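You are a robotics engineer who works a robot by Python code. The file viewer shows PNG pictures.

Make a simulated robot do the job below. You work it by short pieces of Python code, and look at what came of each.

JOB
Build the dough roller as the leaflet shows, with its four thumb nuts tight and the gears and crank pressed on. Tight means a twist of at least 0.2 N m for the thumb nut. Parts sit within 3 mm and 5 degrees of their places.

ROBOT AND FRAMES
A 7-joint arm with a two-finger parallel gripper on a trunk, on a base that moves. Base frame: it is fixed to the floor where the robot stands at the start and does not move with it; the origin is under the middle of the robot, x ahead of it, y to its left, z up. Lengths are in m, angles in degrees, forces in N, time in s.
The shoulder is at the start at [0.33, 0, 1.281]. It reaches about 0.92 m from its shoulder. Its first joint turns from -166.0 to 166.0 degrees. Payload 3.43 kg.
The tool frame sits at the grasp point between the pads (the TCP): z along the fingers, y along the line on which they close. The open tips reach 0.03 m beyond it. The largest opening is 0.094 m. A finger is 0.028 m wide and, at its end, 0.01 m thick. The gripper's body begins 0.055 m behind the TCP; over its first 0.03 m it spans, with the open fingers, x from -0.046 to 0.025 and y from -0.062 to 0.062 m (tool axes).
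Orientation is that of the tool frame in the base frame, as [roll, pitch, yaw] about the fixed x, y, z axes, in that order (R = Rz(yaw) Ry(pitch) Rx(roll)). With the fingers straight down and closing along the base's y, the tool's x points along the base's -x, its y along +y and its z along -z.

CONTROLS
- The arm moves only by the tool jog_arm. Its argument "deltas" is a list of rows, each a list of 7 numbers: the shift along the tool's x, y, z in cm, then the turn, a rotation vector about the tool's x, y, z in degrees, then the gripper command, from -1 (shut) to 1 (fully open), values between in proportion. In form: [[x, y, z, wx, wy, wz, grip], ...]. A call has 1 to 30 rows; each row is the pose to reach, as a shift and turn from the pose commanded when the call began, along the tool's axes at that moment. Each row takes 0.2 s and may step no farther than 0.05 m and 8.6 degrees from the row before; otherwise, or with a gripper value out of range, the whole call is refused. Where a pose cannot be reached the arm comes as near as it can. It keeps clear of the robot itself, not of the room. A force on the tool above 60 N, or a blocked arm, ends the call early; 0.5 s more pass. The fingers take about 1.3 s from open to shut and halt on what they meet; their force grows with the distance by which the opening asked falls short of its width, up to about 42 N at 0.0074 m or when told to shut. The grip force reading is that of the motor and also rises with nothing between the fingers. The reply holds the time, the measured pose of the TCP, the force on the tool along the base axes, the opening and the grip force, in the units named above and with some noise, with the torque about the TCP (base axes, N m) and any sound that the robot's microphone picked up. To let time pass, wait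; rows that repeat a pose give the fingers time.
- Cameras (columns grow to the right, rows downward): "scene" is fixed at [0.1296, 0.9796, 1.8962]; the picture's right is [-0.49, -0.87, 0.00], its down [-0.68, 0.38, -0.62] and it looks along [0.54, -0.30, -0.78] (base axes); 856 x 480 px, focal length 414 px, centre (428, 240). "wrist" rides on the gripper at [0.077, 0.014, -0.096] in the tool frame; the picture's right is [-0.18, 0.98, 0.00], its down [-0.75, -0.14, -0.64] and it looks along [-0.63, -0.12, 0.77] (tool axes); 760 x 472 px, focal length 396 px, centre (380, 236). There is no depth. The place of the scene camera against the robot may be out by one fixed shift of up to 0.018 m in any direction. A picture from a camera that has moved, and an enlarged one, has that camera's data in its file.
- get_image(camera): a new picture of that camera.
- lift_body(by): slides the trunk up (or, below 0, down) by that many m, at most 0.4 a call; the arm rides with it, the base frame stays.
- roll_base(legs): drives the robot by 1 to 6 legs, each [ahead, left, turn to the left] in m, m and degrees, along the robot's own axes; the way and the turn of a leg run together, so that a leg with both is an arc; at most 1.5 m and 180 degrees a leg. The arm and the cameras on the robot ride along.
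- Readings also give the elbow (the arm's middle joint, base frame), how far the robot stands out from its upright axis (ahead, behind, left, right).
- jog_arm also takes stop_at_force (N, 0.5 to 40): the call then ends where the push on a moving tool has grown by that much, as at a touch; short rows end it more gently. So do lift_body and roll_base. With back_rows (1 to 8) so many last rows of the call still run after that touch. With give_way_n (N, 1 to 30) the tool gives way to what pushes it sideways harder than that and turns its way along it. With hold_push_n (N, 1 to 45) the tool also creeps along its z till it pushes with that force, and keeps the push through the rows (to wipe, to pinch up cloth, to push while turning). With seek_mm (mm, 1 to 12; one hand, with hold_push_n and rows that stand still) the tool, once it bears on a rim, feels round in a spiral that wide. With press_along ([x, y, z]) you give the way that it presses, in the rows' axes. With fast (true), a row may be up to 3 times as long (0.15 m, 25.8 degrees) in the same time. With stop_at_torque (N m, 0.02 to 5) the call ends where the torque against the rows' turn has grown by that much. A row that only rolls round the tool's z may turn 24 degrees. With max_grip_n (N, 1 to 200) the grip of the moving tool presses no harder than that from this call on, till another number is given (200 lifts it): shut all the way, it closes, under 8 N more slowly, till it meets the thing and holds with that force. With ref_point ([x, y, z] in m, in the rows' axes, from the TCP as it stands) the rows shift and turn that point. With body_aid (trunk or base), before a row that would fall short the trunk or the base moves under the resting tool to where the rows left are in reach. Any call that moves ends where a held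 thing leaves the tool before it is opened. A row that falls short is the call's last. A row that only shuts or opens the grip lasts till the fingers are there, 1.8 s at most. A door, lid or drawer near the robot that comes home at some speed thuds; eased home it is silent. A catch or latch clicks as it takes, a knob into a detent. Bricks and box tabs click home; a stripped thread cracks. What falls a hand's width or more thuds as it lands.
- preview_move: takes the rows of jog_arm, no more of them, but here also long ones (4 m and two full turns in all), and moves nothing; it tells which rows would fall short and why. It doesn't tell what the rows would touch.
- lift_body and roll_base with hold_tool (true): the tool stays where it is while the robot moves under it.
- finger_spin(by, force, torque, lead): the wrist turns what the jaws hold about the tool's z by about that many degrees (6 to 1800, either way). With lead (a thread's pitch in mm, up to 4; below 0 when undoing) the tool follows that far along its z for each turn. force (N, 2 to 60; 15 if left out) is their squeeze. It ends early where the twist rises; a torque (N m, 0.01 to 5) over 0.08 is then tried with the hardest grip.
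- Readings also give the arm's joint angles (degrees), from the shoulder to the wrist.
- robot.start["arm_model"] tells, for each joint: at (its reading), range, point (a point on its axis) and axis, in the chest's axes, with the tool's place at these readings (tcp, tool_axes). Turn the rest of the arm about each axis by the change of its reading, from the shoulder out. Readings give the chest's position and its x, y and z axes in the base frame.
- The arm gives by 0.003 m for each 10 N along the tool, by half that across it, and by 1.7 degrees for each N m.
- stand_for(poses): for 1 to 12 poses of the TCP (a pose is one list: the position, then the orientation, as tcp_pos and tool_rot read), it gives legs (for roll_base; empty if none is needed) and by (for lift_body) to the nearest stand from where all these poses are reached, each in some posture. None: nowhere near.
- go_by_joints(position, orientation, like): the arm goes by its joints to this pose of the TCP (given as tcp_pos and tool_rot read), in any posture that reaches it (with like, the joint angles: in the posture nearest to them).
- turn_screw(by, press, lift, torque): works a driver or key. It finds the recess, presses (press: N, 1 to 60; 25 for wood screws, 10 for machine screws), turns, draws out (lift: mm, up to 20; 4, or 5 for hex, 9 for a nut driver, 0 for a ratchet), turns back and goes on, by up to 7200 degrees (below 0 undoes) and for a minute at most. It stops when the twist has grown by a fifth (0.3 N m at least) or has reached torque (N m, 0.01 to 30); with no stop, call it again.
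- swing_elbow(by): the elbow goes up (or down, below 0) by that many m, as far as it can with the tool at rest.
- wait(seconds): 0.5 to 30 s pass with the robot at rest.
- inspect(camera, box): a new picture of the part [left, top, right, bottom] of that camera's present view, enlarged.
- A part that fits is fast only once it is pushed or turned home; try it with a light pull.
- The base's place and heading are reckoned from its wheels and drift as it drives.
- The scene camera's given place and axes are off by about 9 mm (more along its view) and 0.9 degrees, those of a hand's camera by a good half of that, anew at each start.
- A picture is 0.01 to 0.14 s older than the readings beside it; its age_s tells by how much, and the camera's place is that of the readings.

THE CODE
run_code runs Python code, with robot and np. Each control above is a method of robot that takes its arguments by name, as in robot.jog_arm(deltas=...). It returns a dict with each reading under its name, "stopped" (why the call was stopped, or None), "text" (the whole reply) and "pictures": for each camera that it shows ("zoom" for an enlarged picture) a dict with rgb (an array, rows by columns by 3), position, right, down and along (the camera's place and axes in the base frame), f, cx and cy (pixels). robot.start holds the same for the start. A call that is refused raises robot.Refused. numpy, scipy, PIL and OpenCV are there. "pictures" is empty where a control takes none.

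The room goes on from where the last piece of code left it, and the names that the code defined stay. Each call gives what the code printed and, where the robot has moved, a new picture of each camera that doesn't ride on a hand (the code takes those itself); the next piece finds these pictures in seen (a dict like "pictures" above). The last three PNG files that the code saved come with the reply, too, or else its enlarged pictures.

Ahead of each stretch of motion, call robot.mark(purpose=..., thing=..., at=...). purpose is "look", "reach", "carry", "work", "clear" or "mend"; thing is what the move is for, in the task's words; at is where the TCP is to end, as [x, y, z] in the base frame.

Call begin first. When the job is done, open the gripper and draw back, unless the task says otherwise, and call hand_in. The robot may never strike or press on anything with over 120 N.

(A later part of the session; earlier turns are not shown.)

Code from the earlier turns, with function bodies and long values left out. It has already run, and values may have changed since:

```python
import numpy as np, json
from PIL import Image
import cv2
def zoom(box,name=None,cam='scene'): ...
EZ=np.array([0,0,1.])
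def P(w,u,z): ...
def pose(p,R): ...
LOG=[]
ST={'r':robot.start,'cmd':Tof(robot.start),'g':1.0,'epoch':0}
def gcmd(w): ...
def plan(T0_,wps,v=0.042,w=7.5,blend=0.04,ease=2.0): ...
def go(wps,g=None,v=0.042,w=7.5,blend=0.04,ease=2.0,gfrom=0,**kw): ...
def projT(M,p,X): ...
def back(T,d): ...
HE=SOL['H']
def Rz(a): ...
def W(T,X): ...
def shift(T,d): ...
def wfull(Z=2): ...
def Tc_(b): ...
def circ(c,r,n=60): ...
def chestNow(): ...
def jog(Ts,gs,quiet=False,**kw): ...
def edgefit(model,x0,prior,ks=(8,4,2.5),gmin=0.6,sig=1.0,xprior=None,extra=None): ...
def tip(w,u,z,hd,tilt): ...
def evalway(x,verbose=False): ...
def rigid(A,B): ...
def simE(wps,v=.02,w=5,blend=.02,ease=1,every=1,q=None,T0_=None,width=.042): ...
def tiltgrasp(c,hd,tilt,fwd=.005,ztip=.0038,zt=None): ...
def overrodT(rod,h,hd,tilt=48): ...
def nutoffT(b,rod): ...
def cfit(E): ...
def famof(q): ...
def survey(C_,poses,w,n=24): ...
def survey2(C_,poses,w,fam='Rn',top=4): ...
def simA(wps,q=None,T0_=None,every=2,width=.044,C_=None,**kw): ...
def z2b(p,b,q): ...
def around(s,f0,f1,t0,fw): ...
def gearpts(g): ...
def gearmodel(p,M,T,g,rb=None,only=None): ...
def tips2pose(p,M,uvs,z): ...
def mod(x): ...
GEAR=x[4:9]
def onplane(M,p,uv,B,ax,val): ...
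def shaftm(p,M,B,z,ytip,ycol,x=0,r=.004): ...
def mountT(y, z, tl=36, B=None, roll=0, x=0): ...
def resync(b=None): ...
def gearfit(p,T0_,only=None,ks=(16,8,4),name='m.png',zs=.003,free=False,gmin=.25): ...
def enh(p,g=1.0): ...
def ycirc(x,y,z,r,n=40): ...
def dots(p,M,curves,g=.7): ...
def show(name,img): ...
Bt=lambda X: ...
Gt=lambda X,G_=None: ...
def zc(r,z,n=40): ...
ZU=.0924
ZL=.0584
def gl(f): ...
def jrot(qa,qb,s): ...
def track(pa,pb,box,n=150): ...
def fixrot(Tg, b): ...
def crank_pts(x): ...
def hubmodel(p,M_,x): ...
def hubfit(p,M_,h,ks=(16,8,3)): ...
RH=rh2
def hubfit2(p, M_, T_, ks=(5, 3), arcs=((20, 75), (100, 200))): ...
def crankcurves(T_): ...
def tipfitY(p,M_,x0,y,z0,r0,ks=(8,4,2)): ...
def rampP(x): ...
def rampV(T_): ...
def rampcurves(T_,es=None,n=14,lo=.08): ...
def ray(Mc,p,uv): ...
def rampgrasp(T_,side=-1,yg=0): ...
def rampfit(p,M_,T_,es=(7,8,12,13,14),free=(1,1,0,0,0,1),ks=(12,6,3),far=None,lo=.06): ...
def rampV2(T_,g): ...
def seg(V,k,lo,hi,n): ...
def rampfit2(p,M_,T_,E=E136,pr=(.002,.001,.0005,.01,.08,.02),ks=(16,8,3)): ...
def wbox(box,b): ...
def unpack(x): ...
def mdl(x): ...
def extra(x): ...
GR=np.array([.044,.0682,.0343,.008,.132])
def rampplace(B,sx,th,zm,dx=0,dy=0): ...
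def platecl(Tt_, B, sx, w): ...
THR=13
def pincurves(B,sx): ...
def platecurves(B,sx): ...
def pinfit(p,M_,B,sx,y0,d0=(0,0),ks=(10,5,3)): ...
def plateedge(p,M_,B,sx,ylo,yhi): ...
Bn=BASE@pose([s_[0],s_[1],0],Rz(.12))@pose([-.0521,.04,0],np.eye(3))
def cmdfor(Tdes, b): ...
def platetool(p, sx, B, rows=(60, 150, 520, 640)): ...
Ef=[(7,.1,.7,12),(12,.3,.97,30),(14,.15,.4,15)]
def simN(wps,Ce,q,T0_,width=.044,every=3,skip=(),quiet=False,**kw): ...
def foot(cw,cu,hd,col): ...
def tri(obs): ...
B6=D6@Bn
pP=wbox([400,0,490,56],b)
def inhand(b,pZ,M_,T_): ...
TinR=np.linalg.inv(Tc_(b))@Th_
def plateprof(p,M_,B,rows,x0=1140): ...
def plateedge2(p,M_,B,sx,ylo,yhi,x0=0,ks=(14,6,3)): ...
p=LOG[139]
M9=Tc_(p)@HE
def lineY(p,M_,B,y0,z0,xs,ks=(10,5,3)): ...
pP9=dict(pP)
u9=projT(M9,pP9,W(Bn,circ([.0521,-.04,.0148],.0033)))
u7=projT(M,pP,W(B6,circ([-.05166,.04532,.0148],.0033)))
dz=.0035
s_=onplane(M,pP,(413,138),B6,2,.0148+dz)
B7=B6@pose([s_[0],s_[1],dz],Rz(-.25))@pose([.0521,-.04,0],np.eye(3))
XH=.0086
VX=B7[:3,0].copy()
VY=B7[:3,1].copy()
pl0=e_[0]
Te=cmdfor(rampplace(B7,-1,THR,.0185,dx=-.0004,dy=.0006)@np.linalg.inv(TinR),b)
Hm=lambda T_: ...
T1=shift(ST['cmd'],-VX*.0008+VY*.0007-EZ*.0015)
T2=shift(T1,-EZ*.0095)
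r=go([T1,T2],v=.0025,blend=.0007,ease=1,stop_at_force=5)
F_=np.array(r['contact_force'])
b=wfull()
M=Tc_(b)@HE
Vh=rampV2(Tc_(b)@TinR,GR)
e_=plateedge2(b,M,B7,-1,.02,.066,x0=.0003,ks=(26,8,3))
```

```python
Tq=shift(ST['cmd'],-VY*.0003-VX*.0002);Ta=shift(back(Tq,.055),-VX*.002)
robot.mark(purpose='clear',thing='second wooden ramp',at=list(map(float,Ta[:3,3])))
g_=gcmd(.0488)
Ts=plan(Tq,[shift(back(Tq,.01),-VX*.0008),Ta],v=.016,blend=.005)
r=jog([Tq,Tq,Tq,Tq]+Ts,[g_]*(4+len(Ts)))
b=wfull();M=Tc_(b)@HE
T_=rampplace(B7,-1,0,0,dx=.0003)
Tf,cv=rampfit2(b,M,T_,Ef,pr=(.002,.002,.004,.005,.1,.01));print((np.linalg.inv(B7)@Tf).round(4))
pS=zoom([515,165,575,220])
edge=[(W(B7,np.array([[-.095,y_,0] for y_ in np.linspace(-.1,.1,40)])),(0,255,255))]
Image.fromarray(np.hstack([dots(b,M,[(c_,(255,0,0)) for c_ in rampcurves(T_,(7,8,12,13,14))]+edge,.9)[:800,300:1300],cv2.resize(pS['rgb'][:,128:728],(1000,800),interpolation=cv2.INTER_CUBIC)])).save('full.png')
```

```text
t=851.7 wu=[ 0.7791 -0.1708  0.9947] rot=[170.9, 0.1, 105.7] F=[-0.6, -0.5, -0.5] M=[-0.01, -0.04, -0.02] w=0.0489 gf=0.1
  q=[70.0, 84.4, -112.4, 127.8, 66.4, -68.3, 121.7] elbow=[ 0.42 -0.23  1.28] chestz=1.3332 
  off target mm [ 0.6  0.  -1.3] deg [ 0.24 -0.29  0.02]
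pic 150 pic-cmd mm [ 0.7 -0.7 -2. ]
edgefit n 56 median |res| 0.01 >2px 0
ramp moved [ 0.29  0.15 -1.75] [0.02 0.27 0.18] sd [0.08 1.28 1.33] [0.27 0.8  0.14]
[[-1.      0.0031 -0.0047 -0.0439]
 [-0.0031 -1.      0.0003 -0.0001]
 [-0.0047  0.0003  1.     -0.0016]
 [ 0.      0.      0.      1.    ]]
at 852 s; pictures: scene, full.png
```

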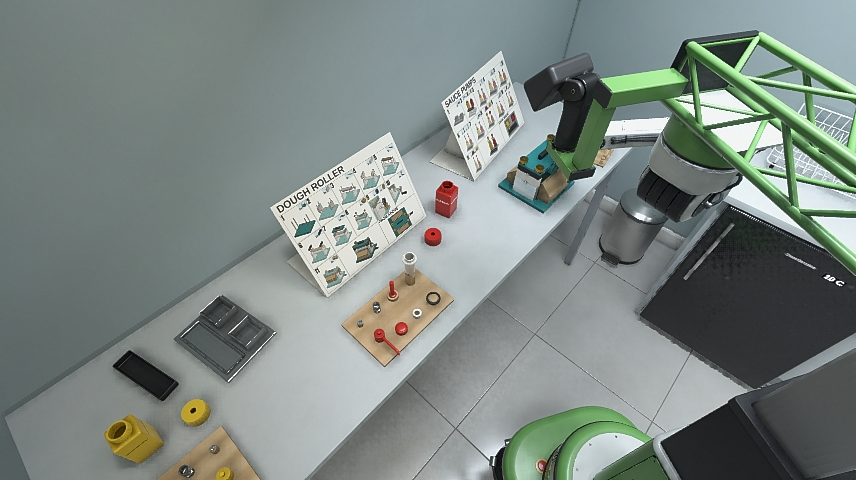

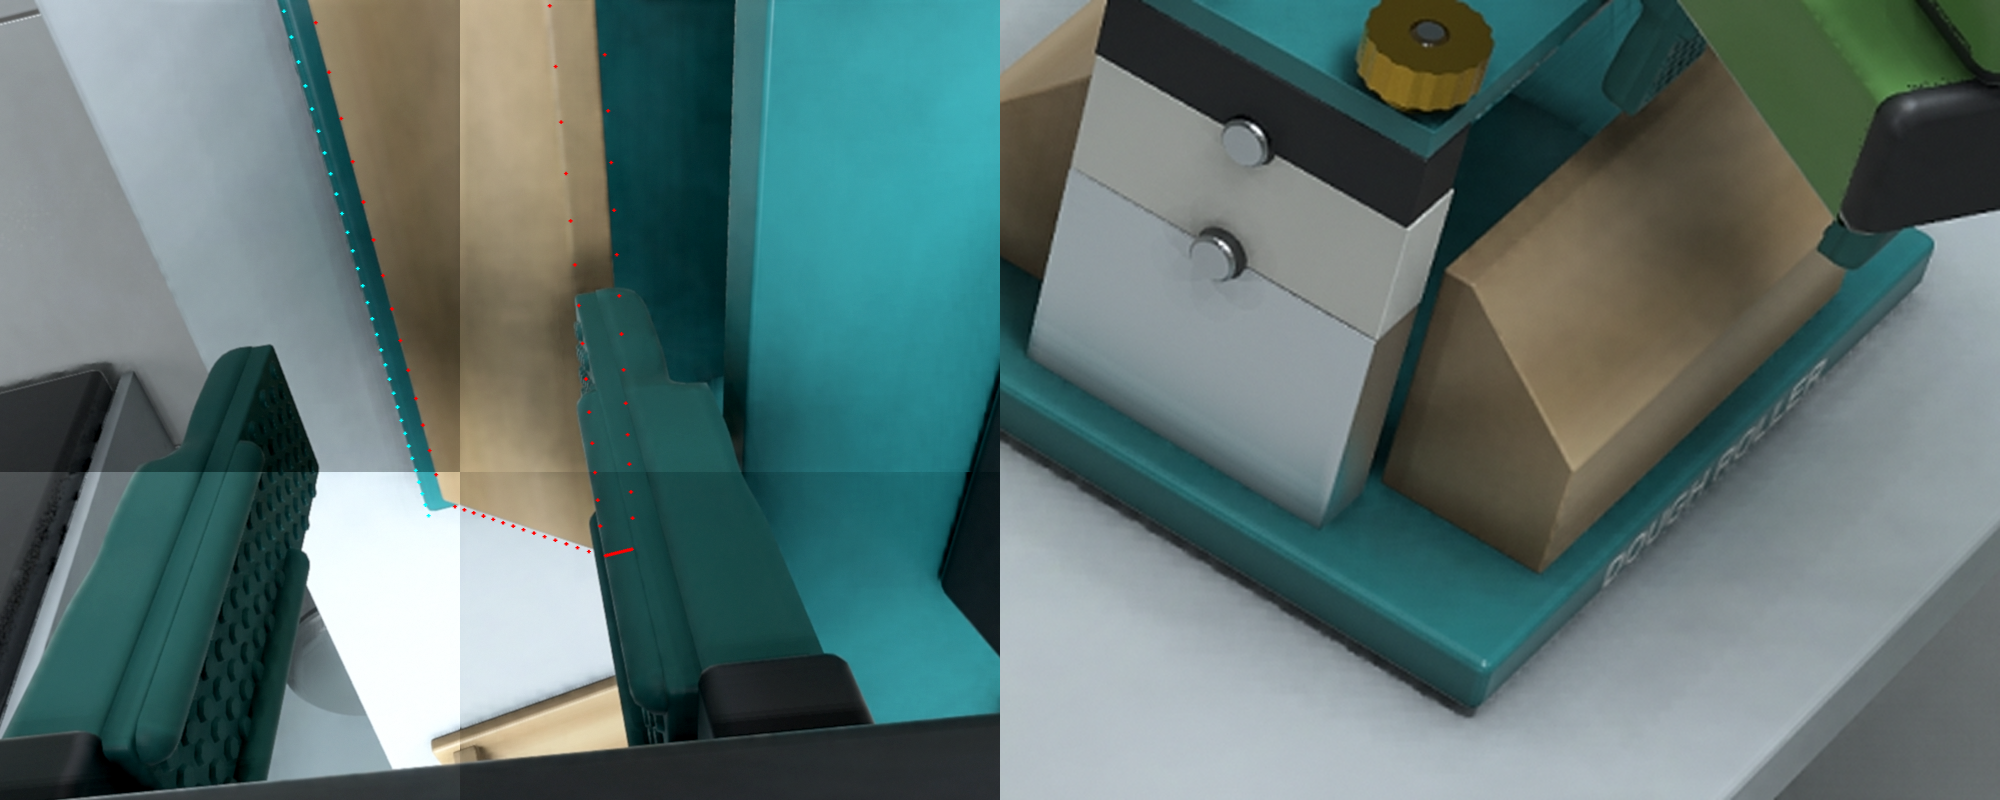

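```python
Tz=pose(P(.775,-.225,1.15),ST['cmd'][:3,:3])
way=[shift(ST['cmd'],EZ*.07-VX*.014),Tz]
qq=simN(way,chestNow(),ST['r']['joint angles'],ST['cmd'],.049,every=2,skip=('rampB',))
robot.mark(purpose='clear',thing='dough roller',at=list(map(float,Tz[:3,3])))
r=go(way,g=1.0,gfrom=.5,v=.035)
b=wfull()
Image.fromarray(b['rgb']).save('full.png')
pS=zoom([490,120,600,220]);Image.fromarray(cv2.resize(pS['rgb'],None,fx=1.8,fy=1.8,interpolation=cv2.INTER_CUBIC)).save('ul.png')
```

```text
[ 0.778 -0.171  1.005] [  70.   85. -111.  129.   68.  -69.  122.] elb [ 0.42 -0.23  1.29]  [(0.005, 'finger', 'asm'), (0.058, 'body', 'asm')]
   [ 0.768 -0.175  1.063] [  72.   91. -104.  132.   76.  -71.  121.] elb [ 0.4  -0.23  1.33]  [(0.042, 'finger', 'asm'), (0.082, 'finger', 'asm')]
   [ 0.772 -0.207  1.122] [ 73.  96. -96. 128.  87. -73. 114.] elb [ 0.4  -0.23  1.37]  [(0.088, 'finger', 'asm'), (0.108, 'finger', 'asm')]
   [ 0.775 -0.225  1.15 ] [ 73.  99. -93. 125.  92. -75. 111.] elb [ 0.4  -0.23  1.39]  [(0.111, 'finger', 'asm'), (0.123, 'finger', 'asm')]
  rows 7 worst (0.005, 'finger', 'asm') margin 15
t=853.7 wu=[ 0.7751 -0.2252  1.1474] rot=[171.0, -0.1, 105.7] F=[-1.1, -0.4, -0.3] M=[0.03, -0.01, 0.01] w=0.0937 gf=0.0
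  q=[73.6, 97.7, -92.9, 125.0, 91.6, -74.8, 110.5] elbow=[ 0.4  -0.23  1.38] chestz=1.3347 
  off target mm [ 1.1 -0.5 -2.2] deg [ 0.41 -0.14  0.02]
pic 151 pic-cmd mm [-0.  -0.2 -1.6]
at 854 s; pictures: scene, full.png, ul.png
```

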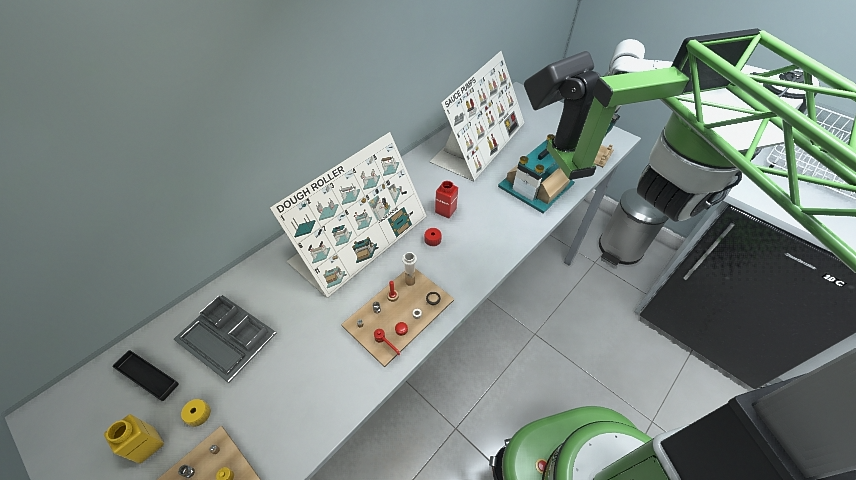

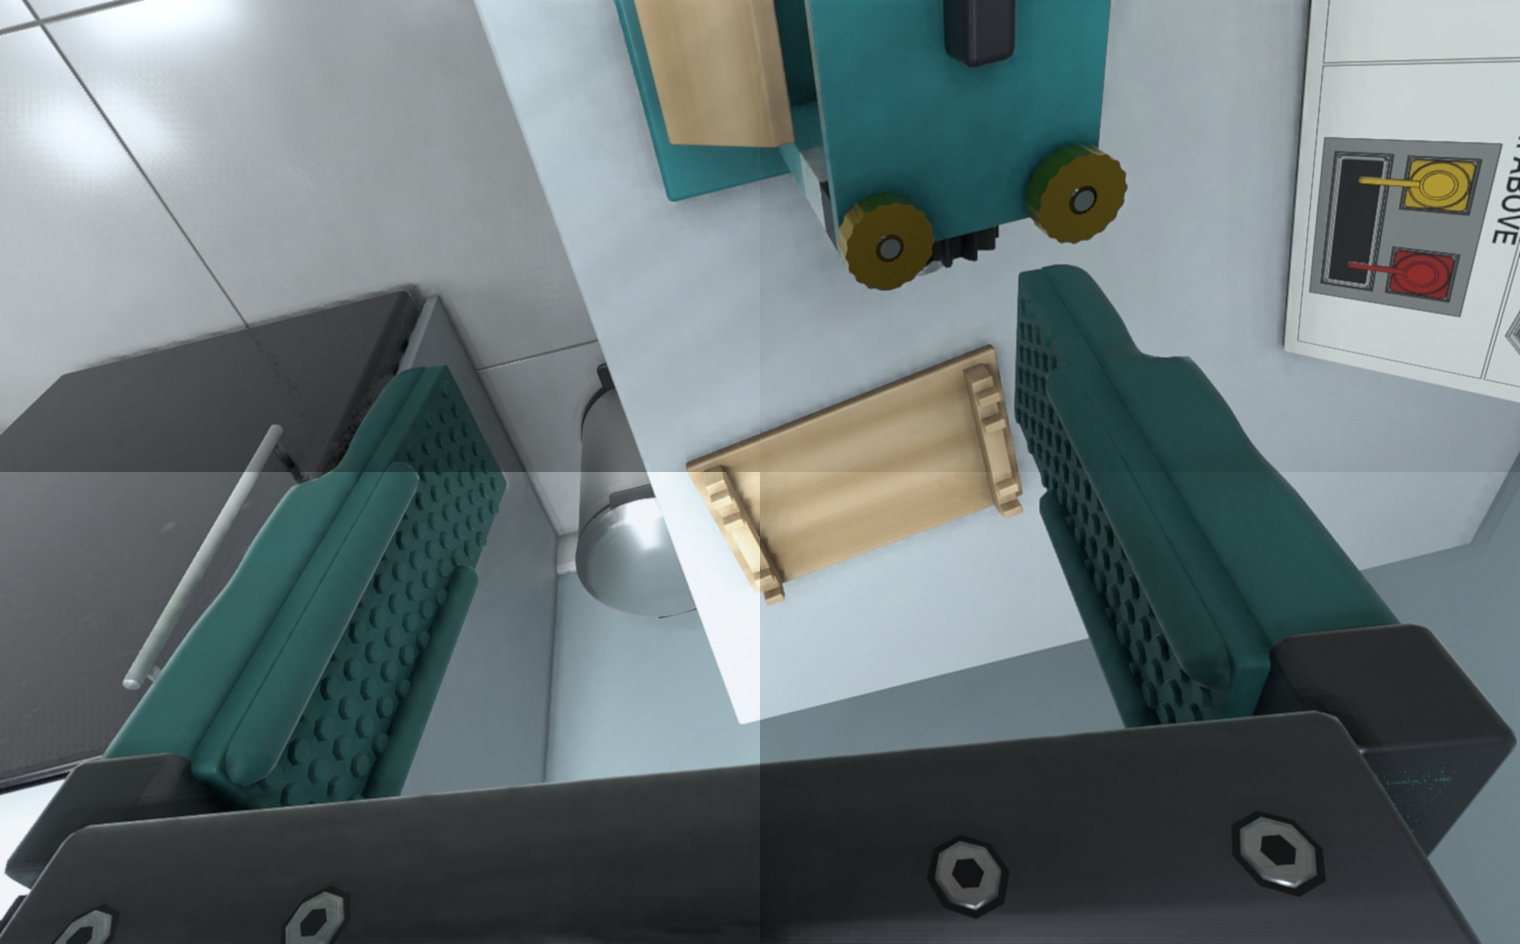

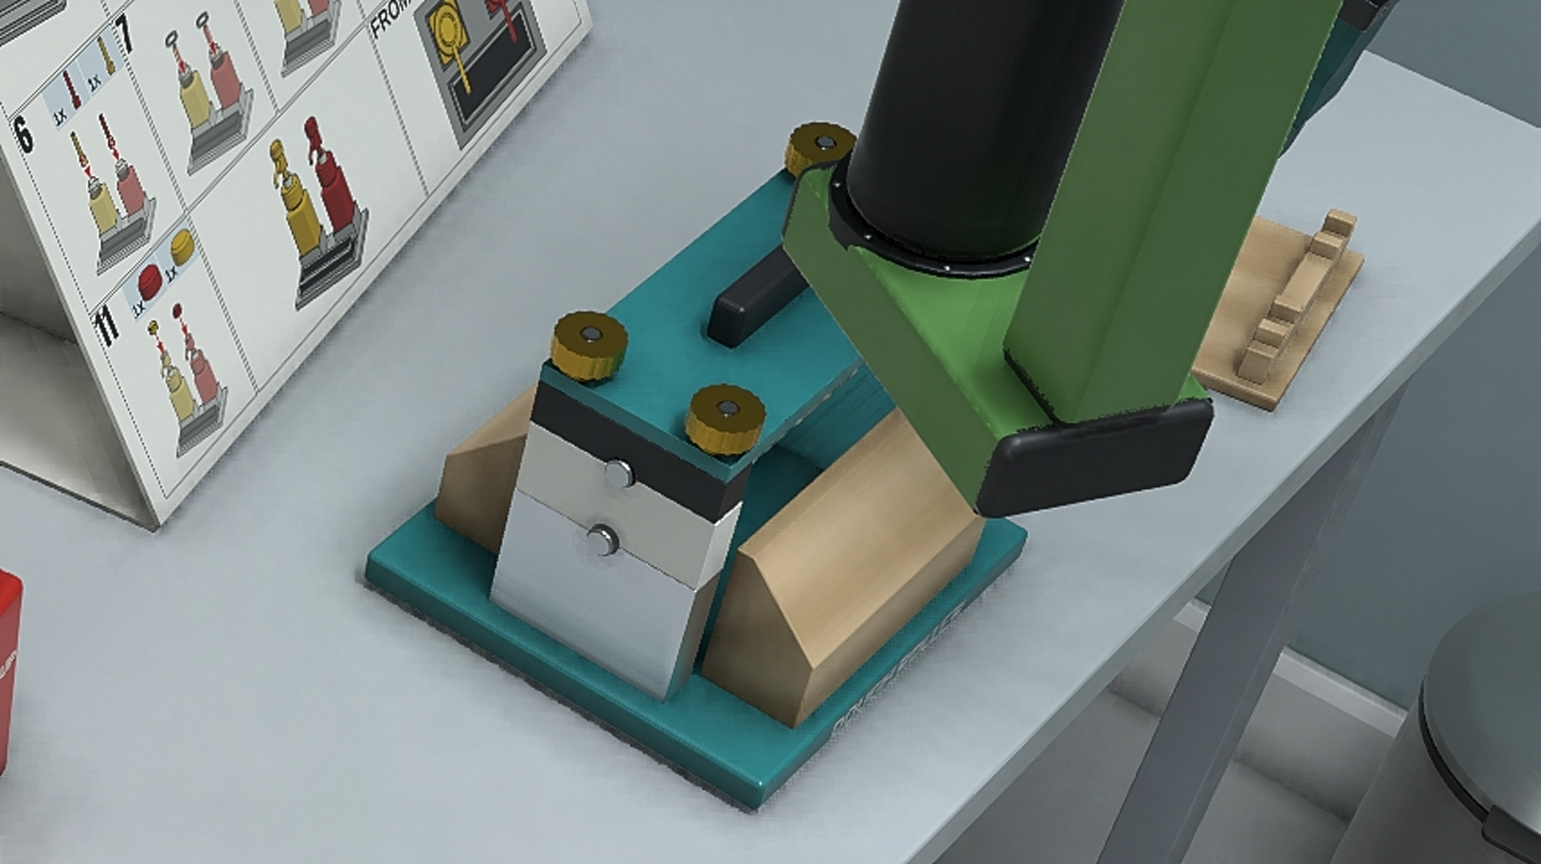

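```python
M=Tc_(b)@HE
pz=wbox([420,90,540,165],b)
Tk=mountT(-.127,ZL,B=B7)
i1=dots(pz,M,[(W(Tk,circ([0,0,0],RH,40)),(255,0,0))]+[(m_[2],(0,255,0)) for m_ in gearmodel(pz,M,mountT(-.106,ZU,B=B7)@pose([0,0,0],Rz(15)),GEAR)],.8)
Image.fromarray(np.hstack([enh(pz,.8),i1])).save('ul.png')
now=robot.get_image(camera='scene')['pictures']['scene']['rgb']
Image.fromarray(np.hstack([robot.start['pictures']['scene']['rgb'],now])).save('full.png')
```

```text
at 854 s; pictures: ul.png, full.png
```

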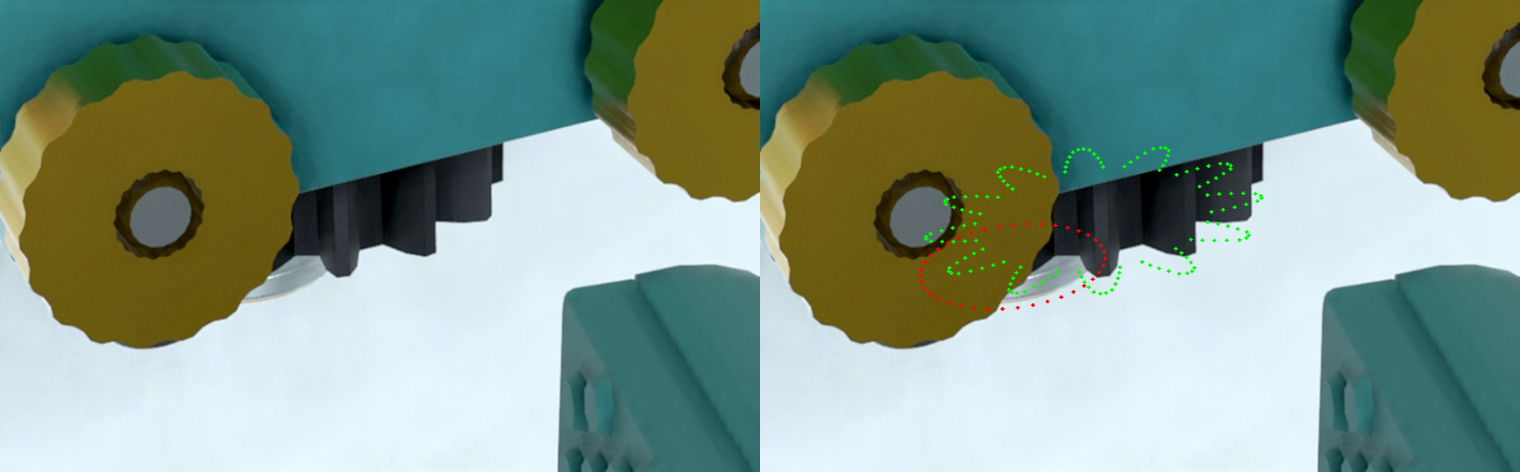

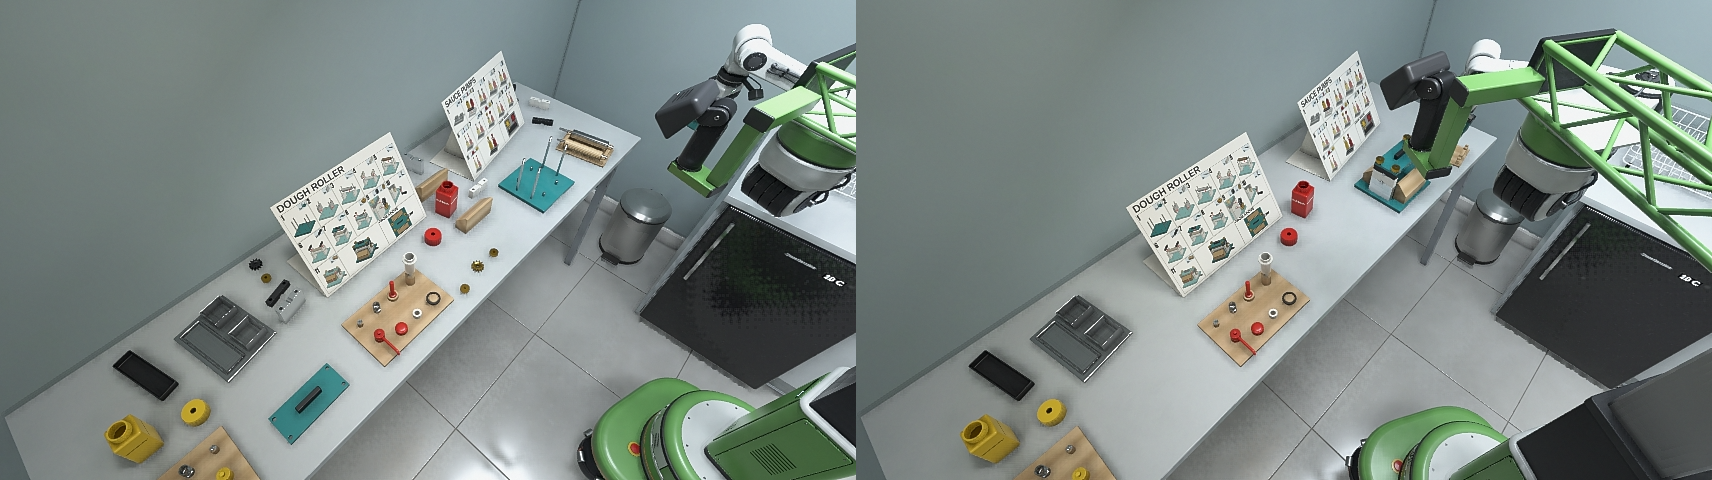

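Request:
hand_in()

```text
Handed in.
```

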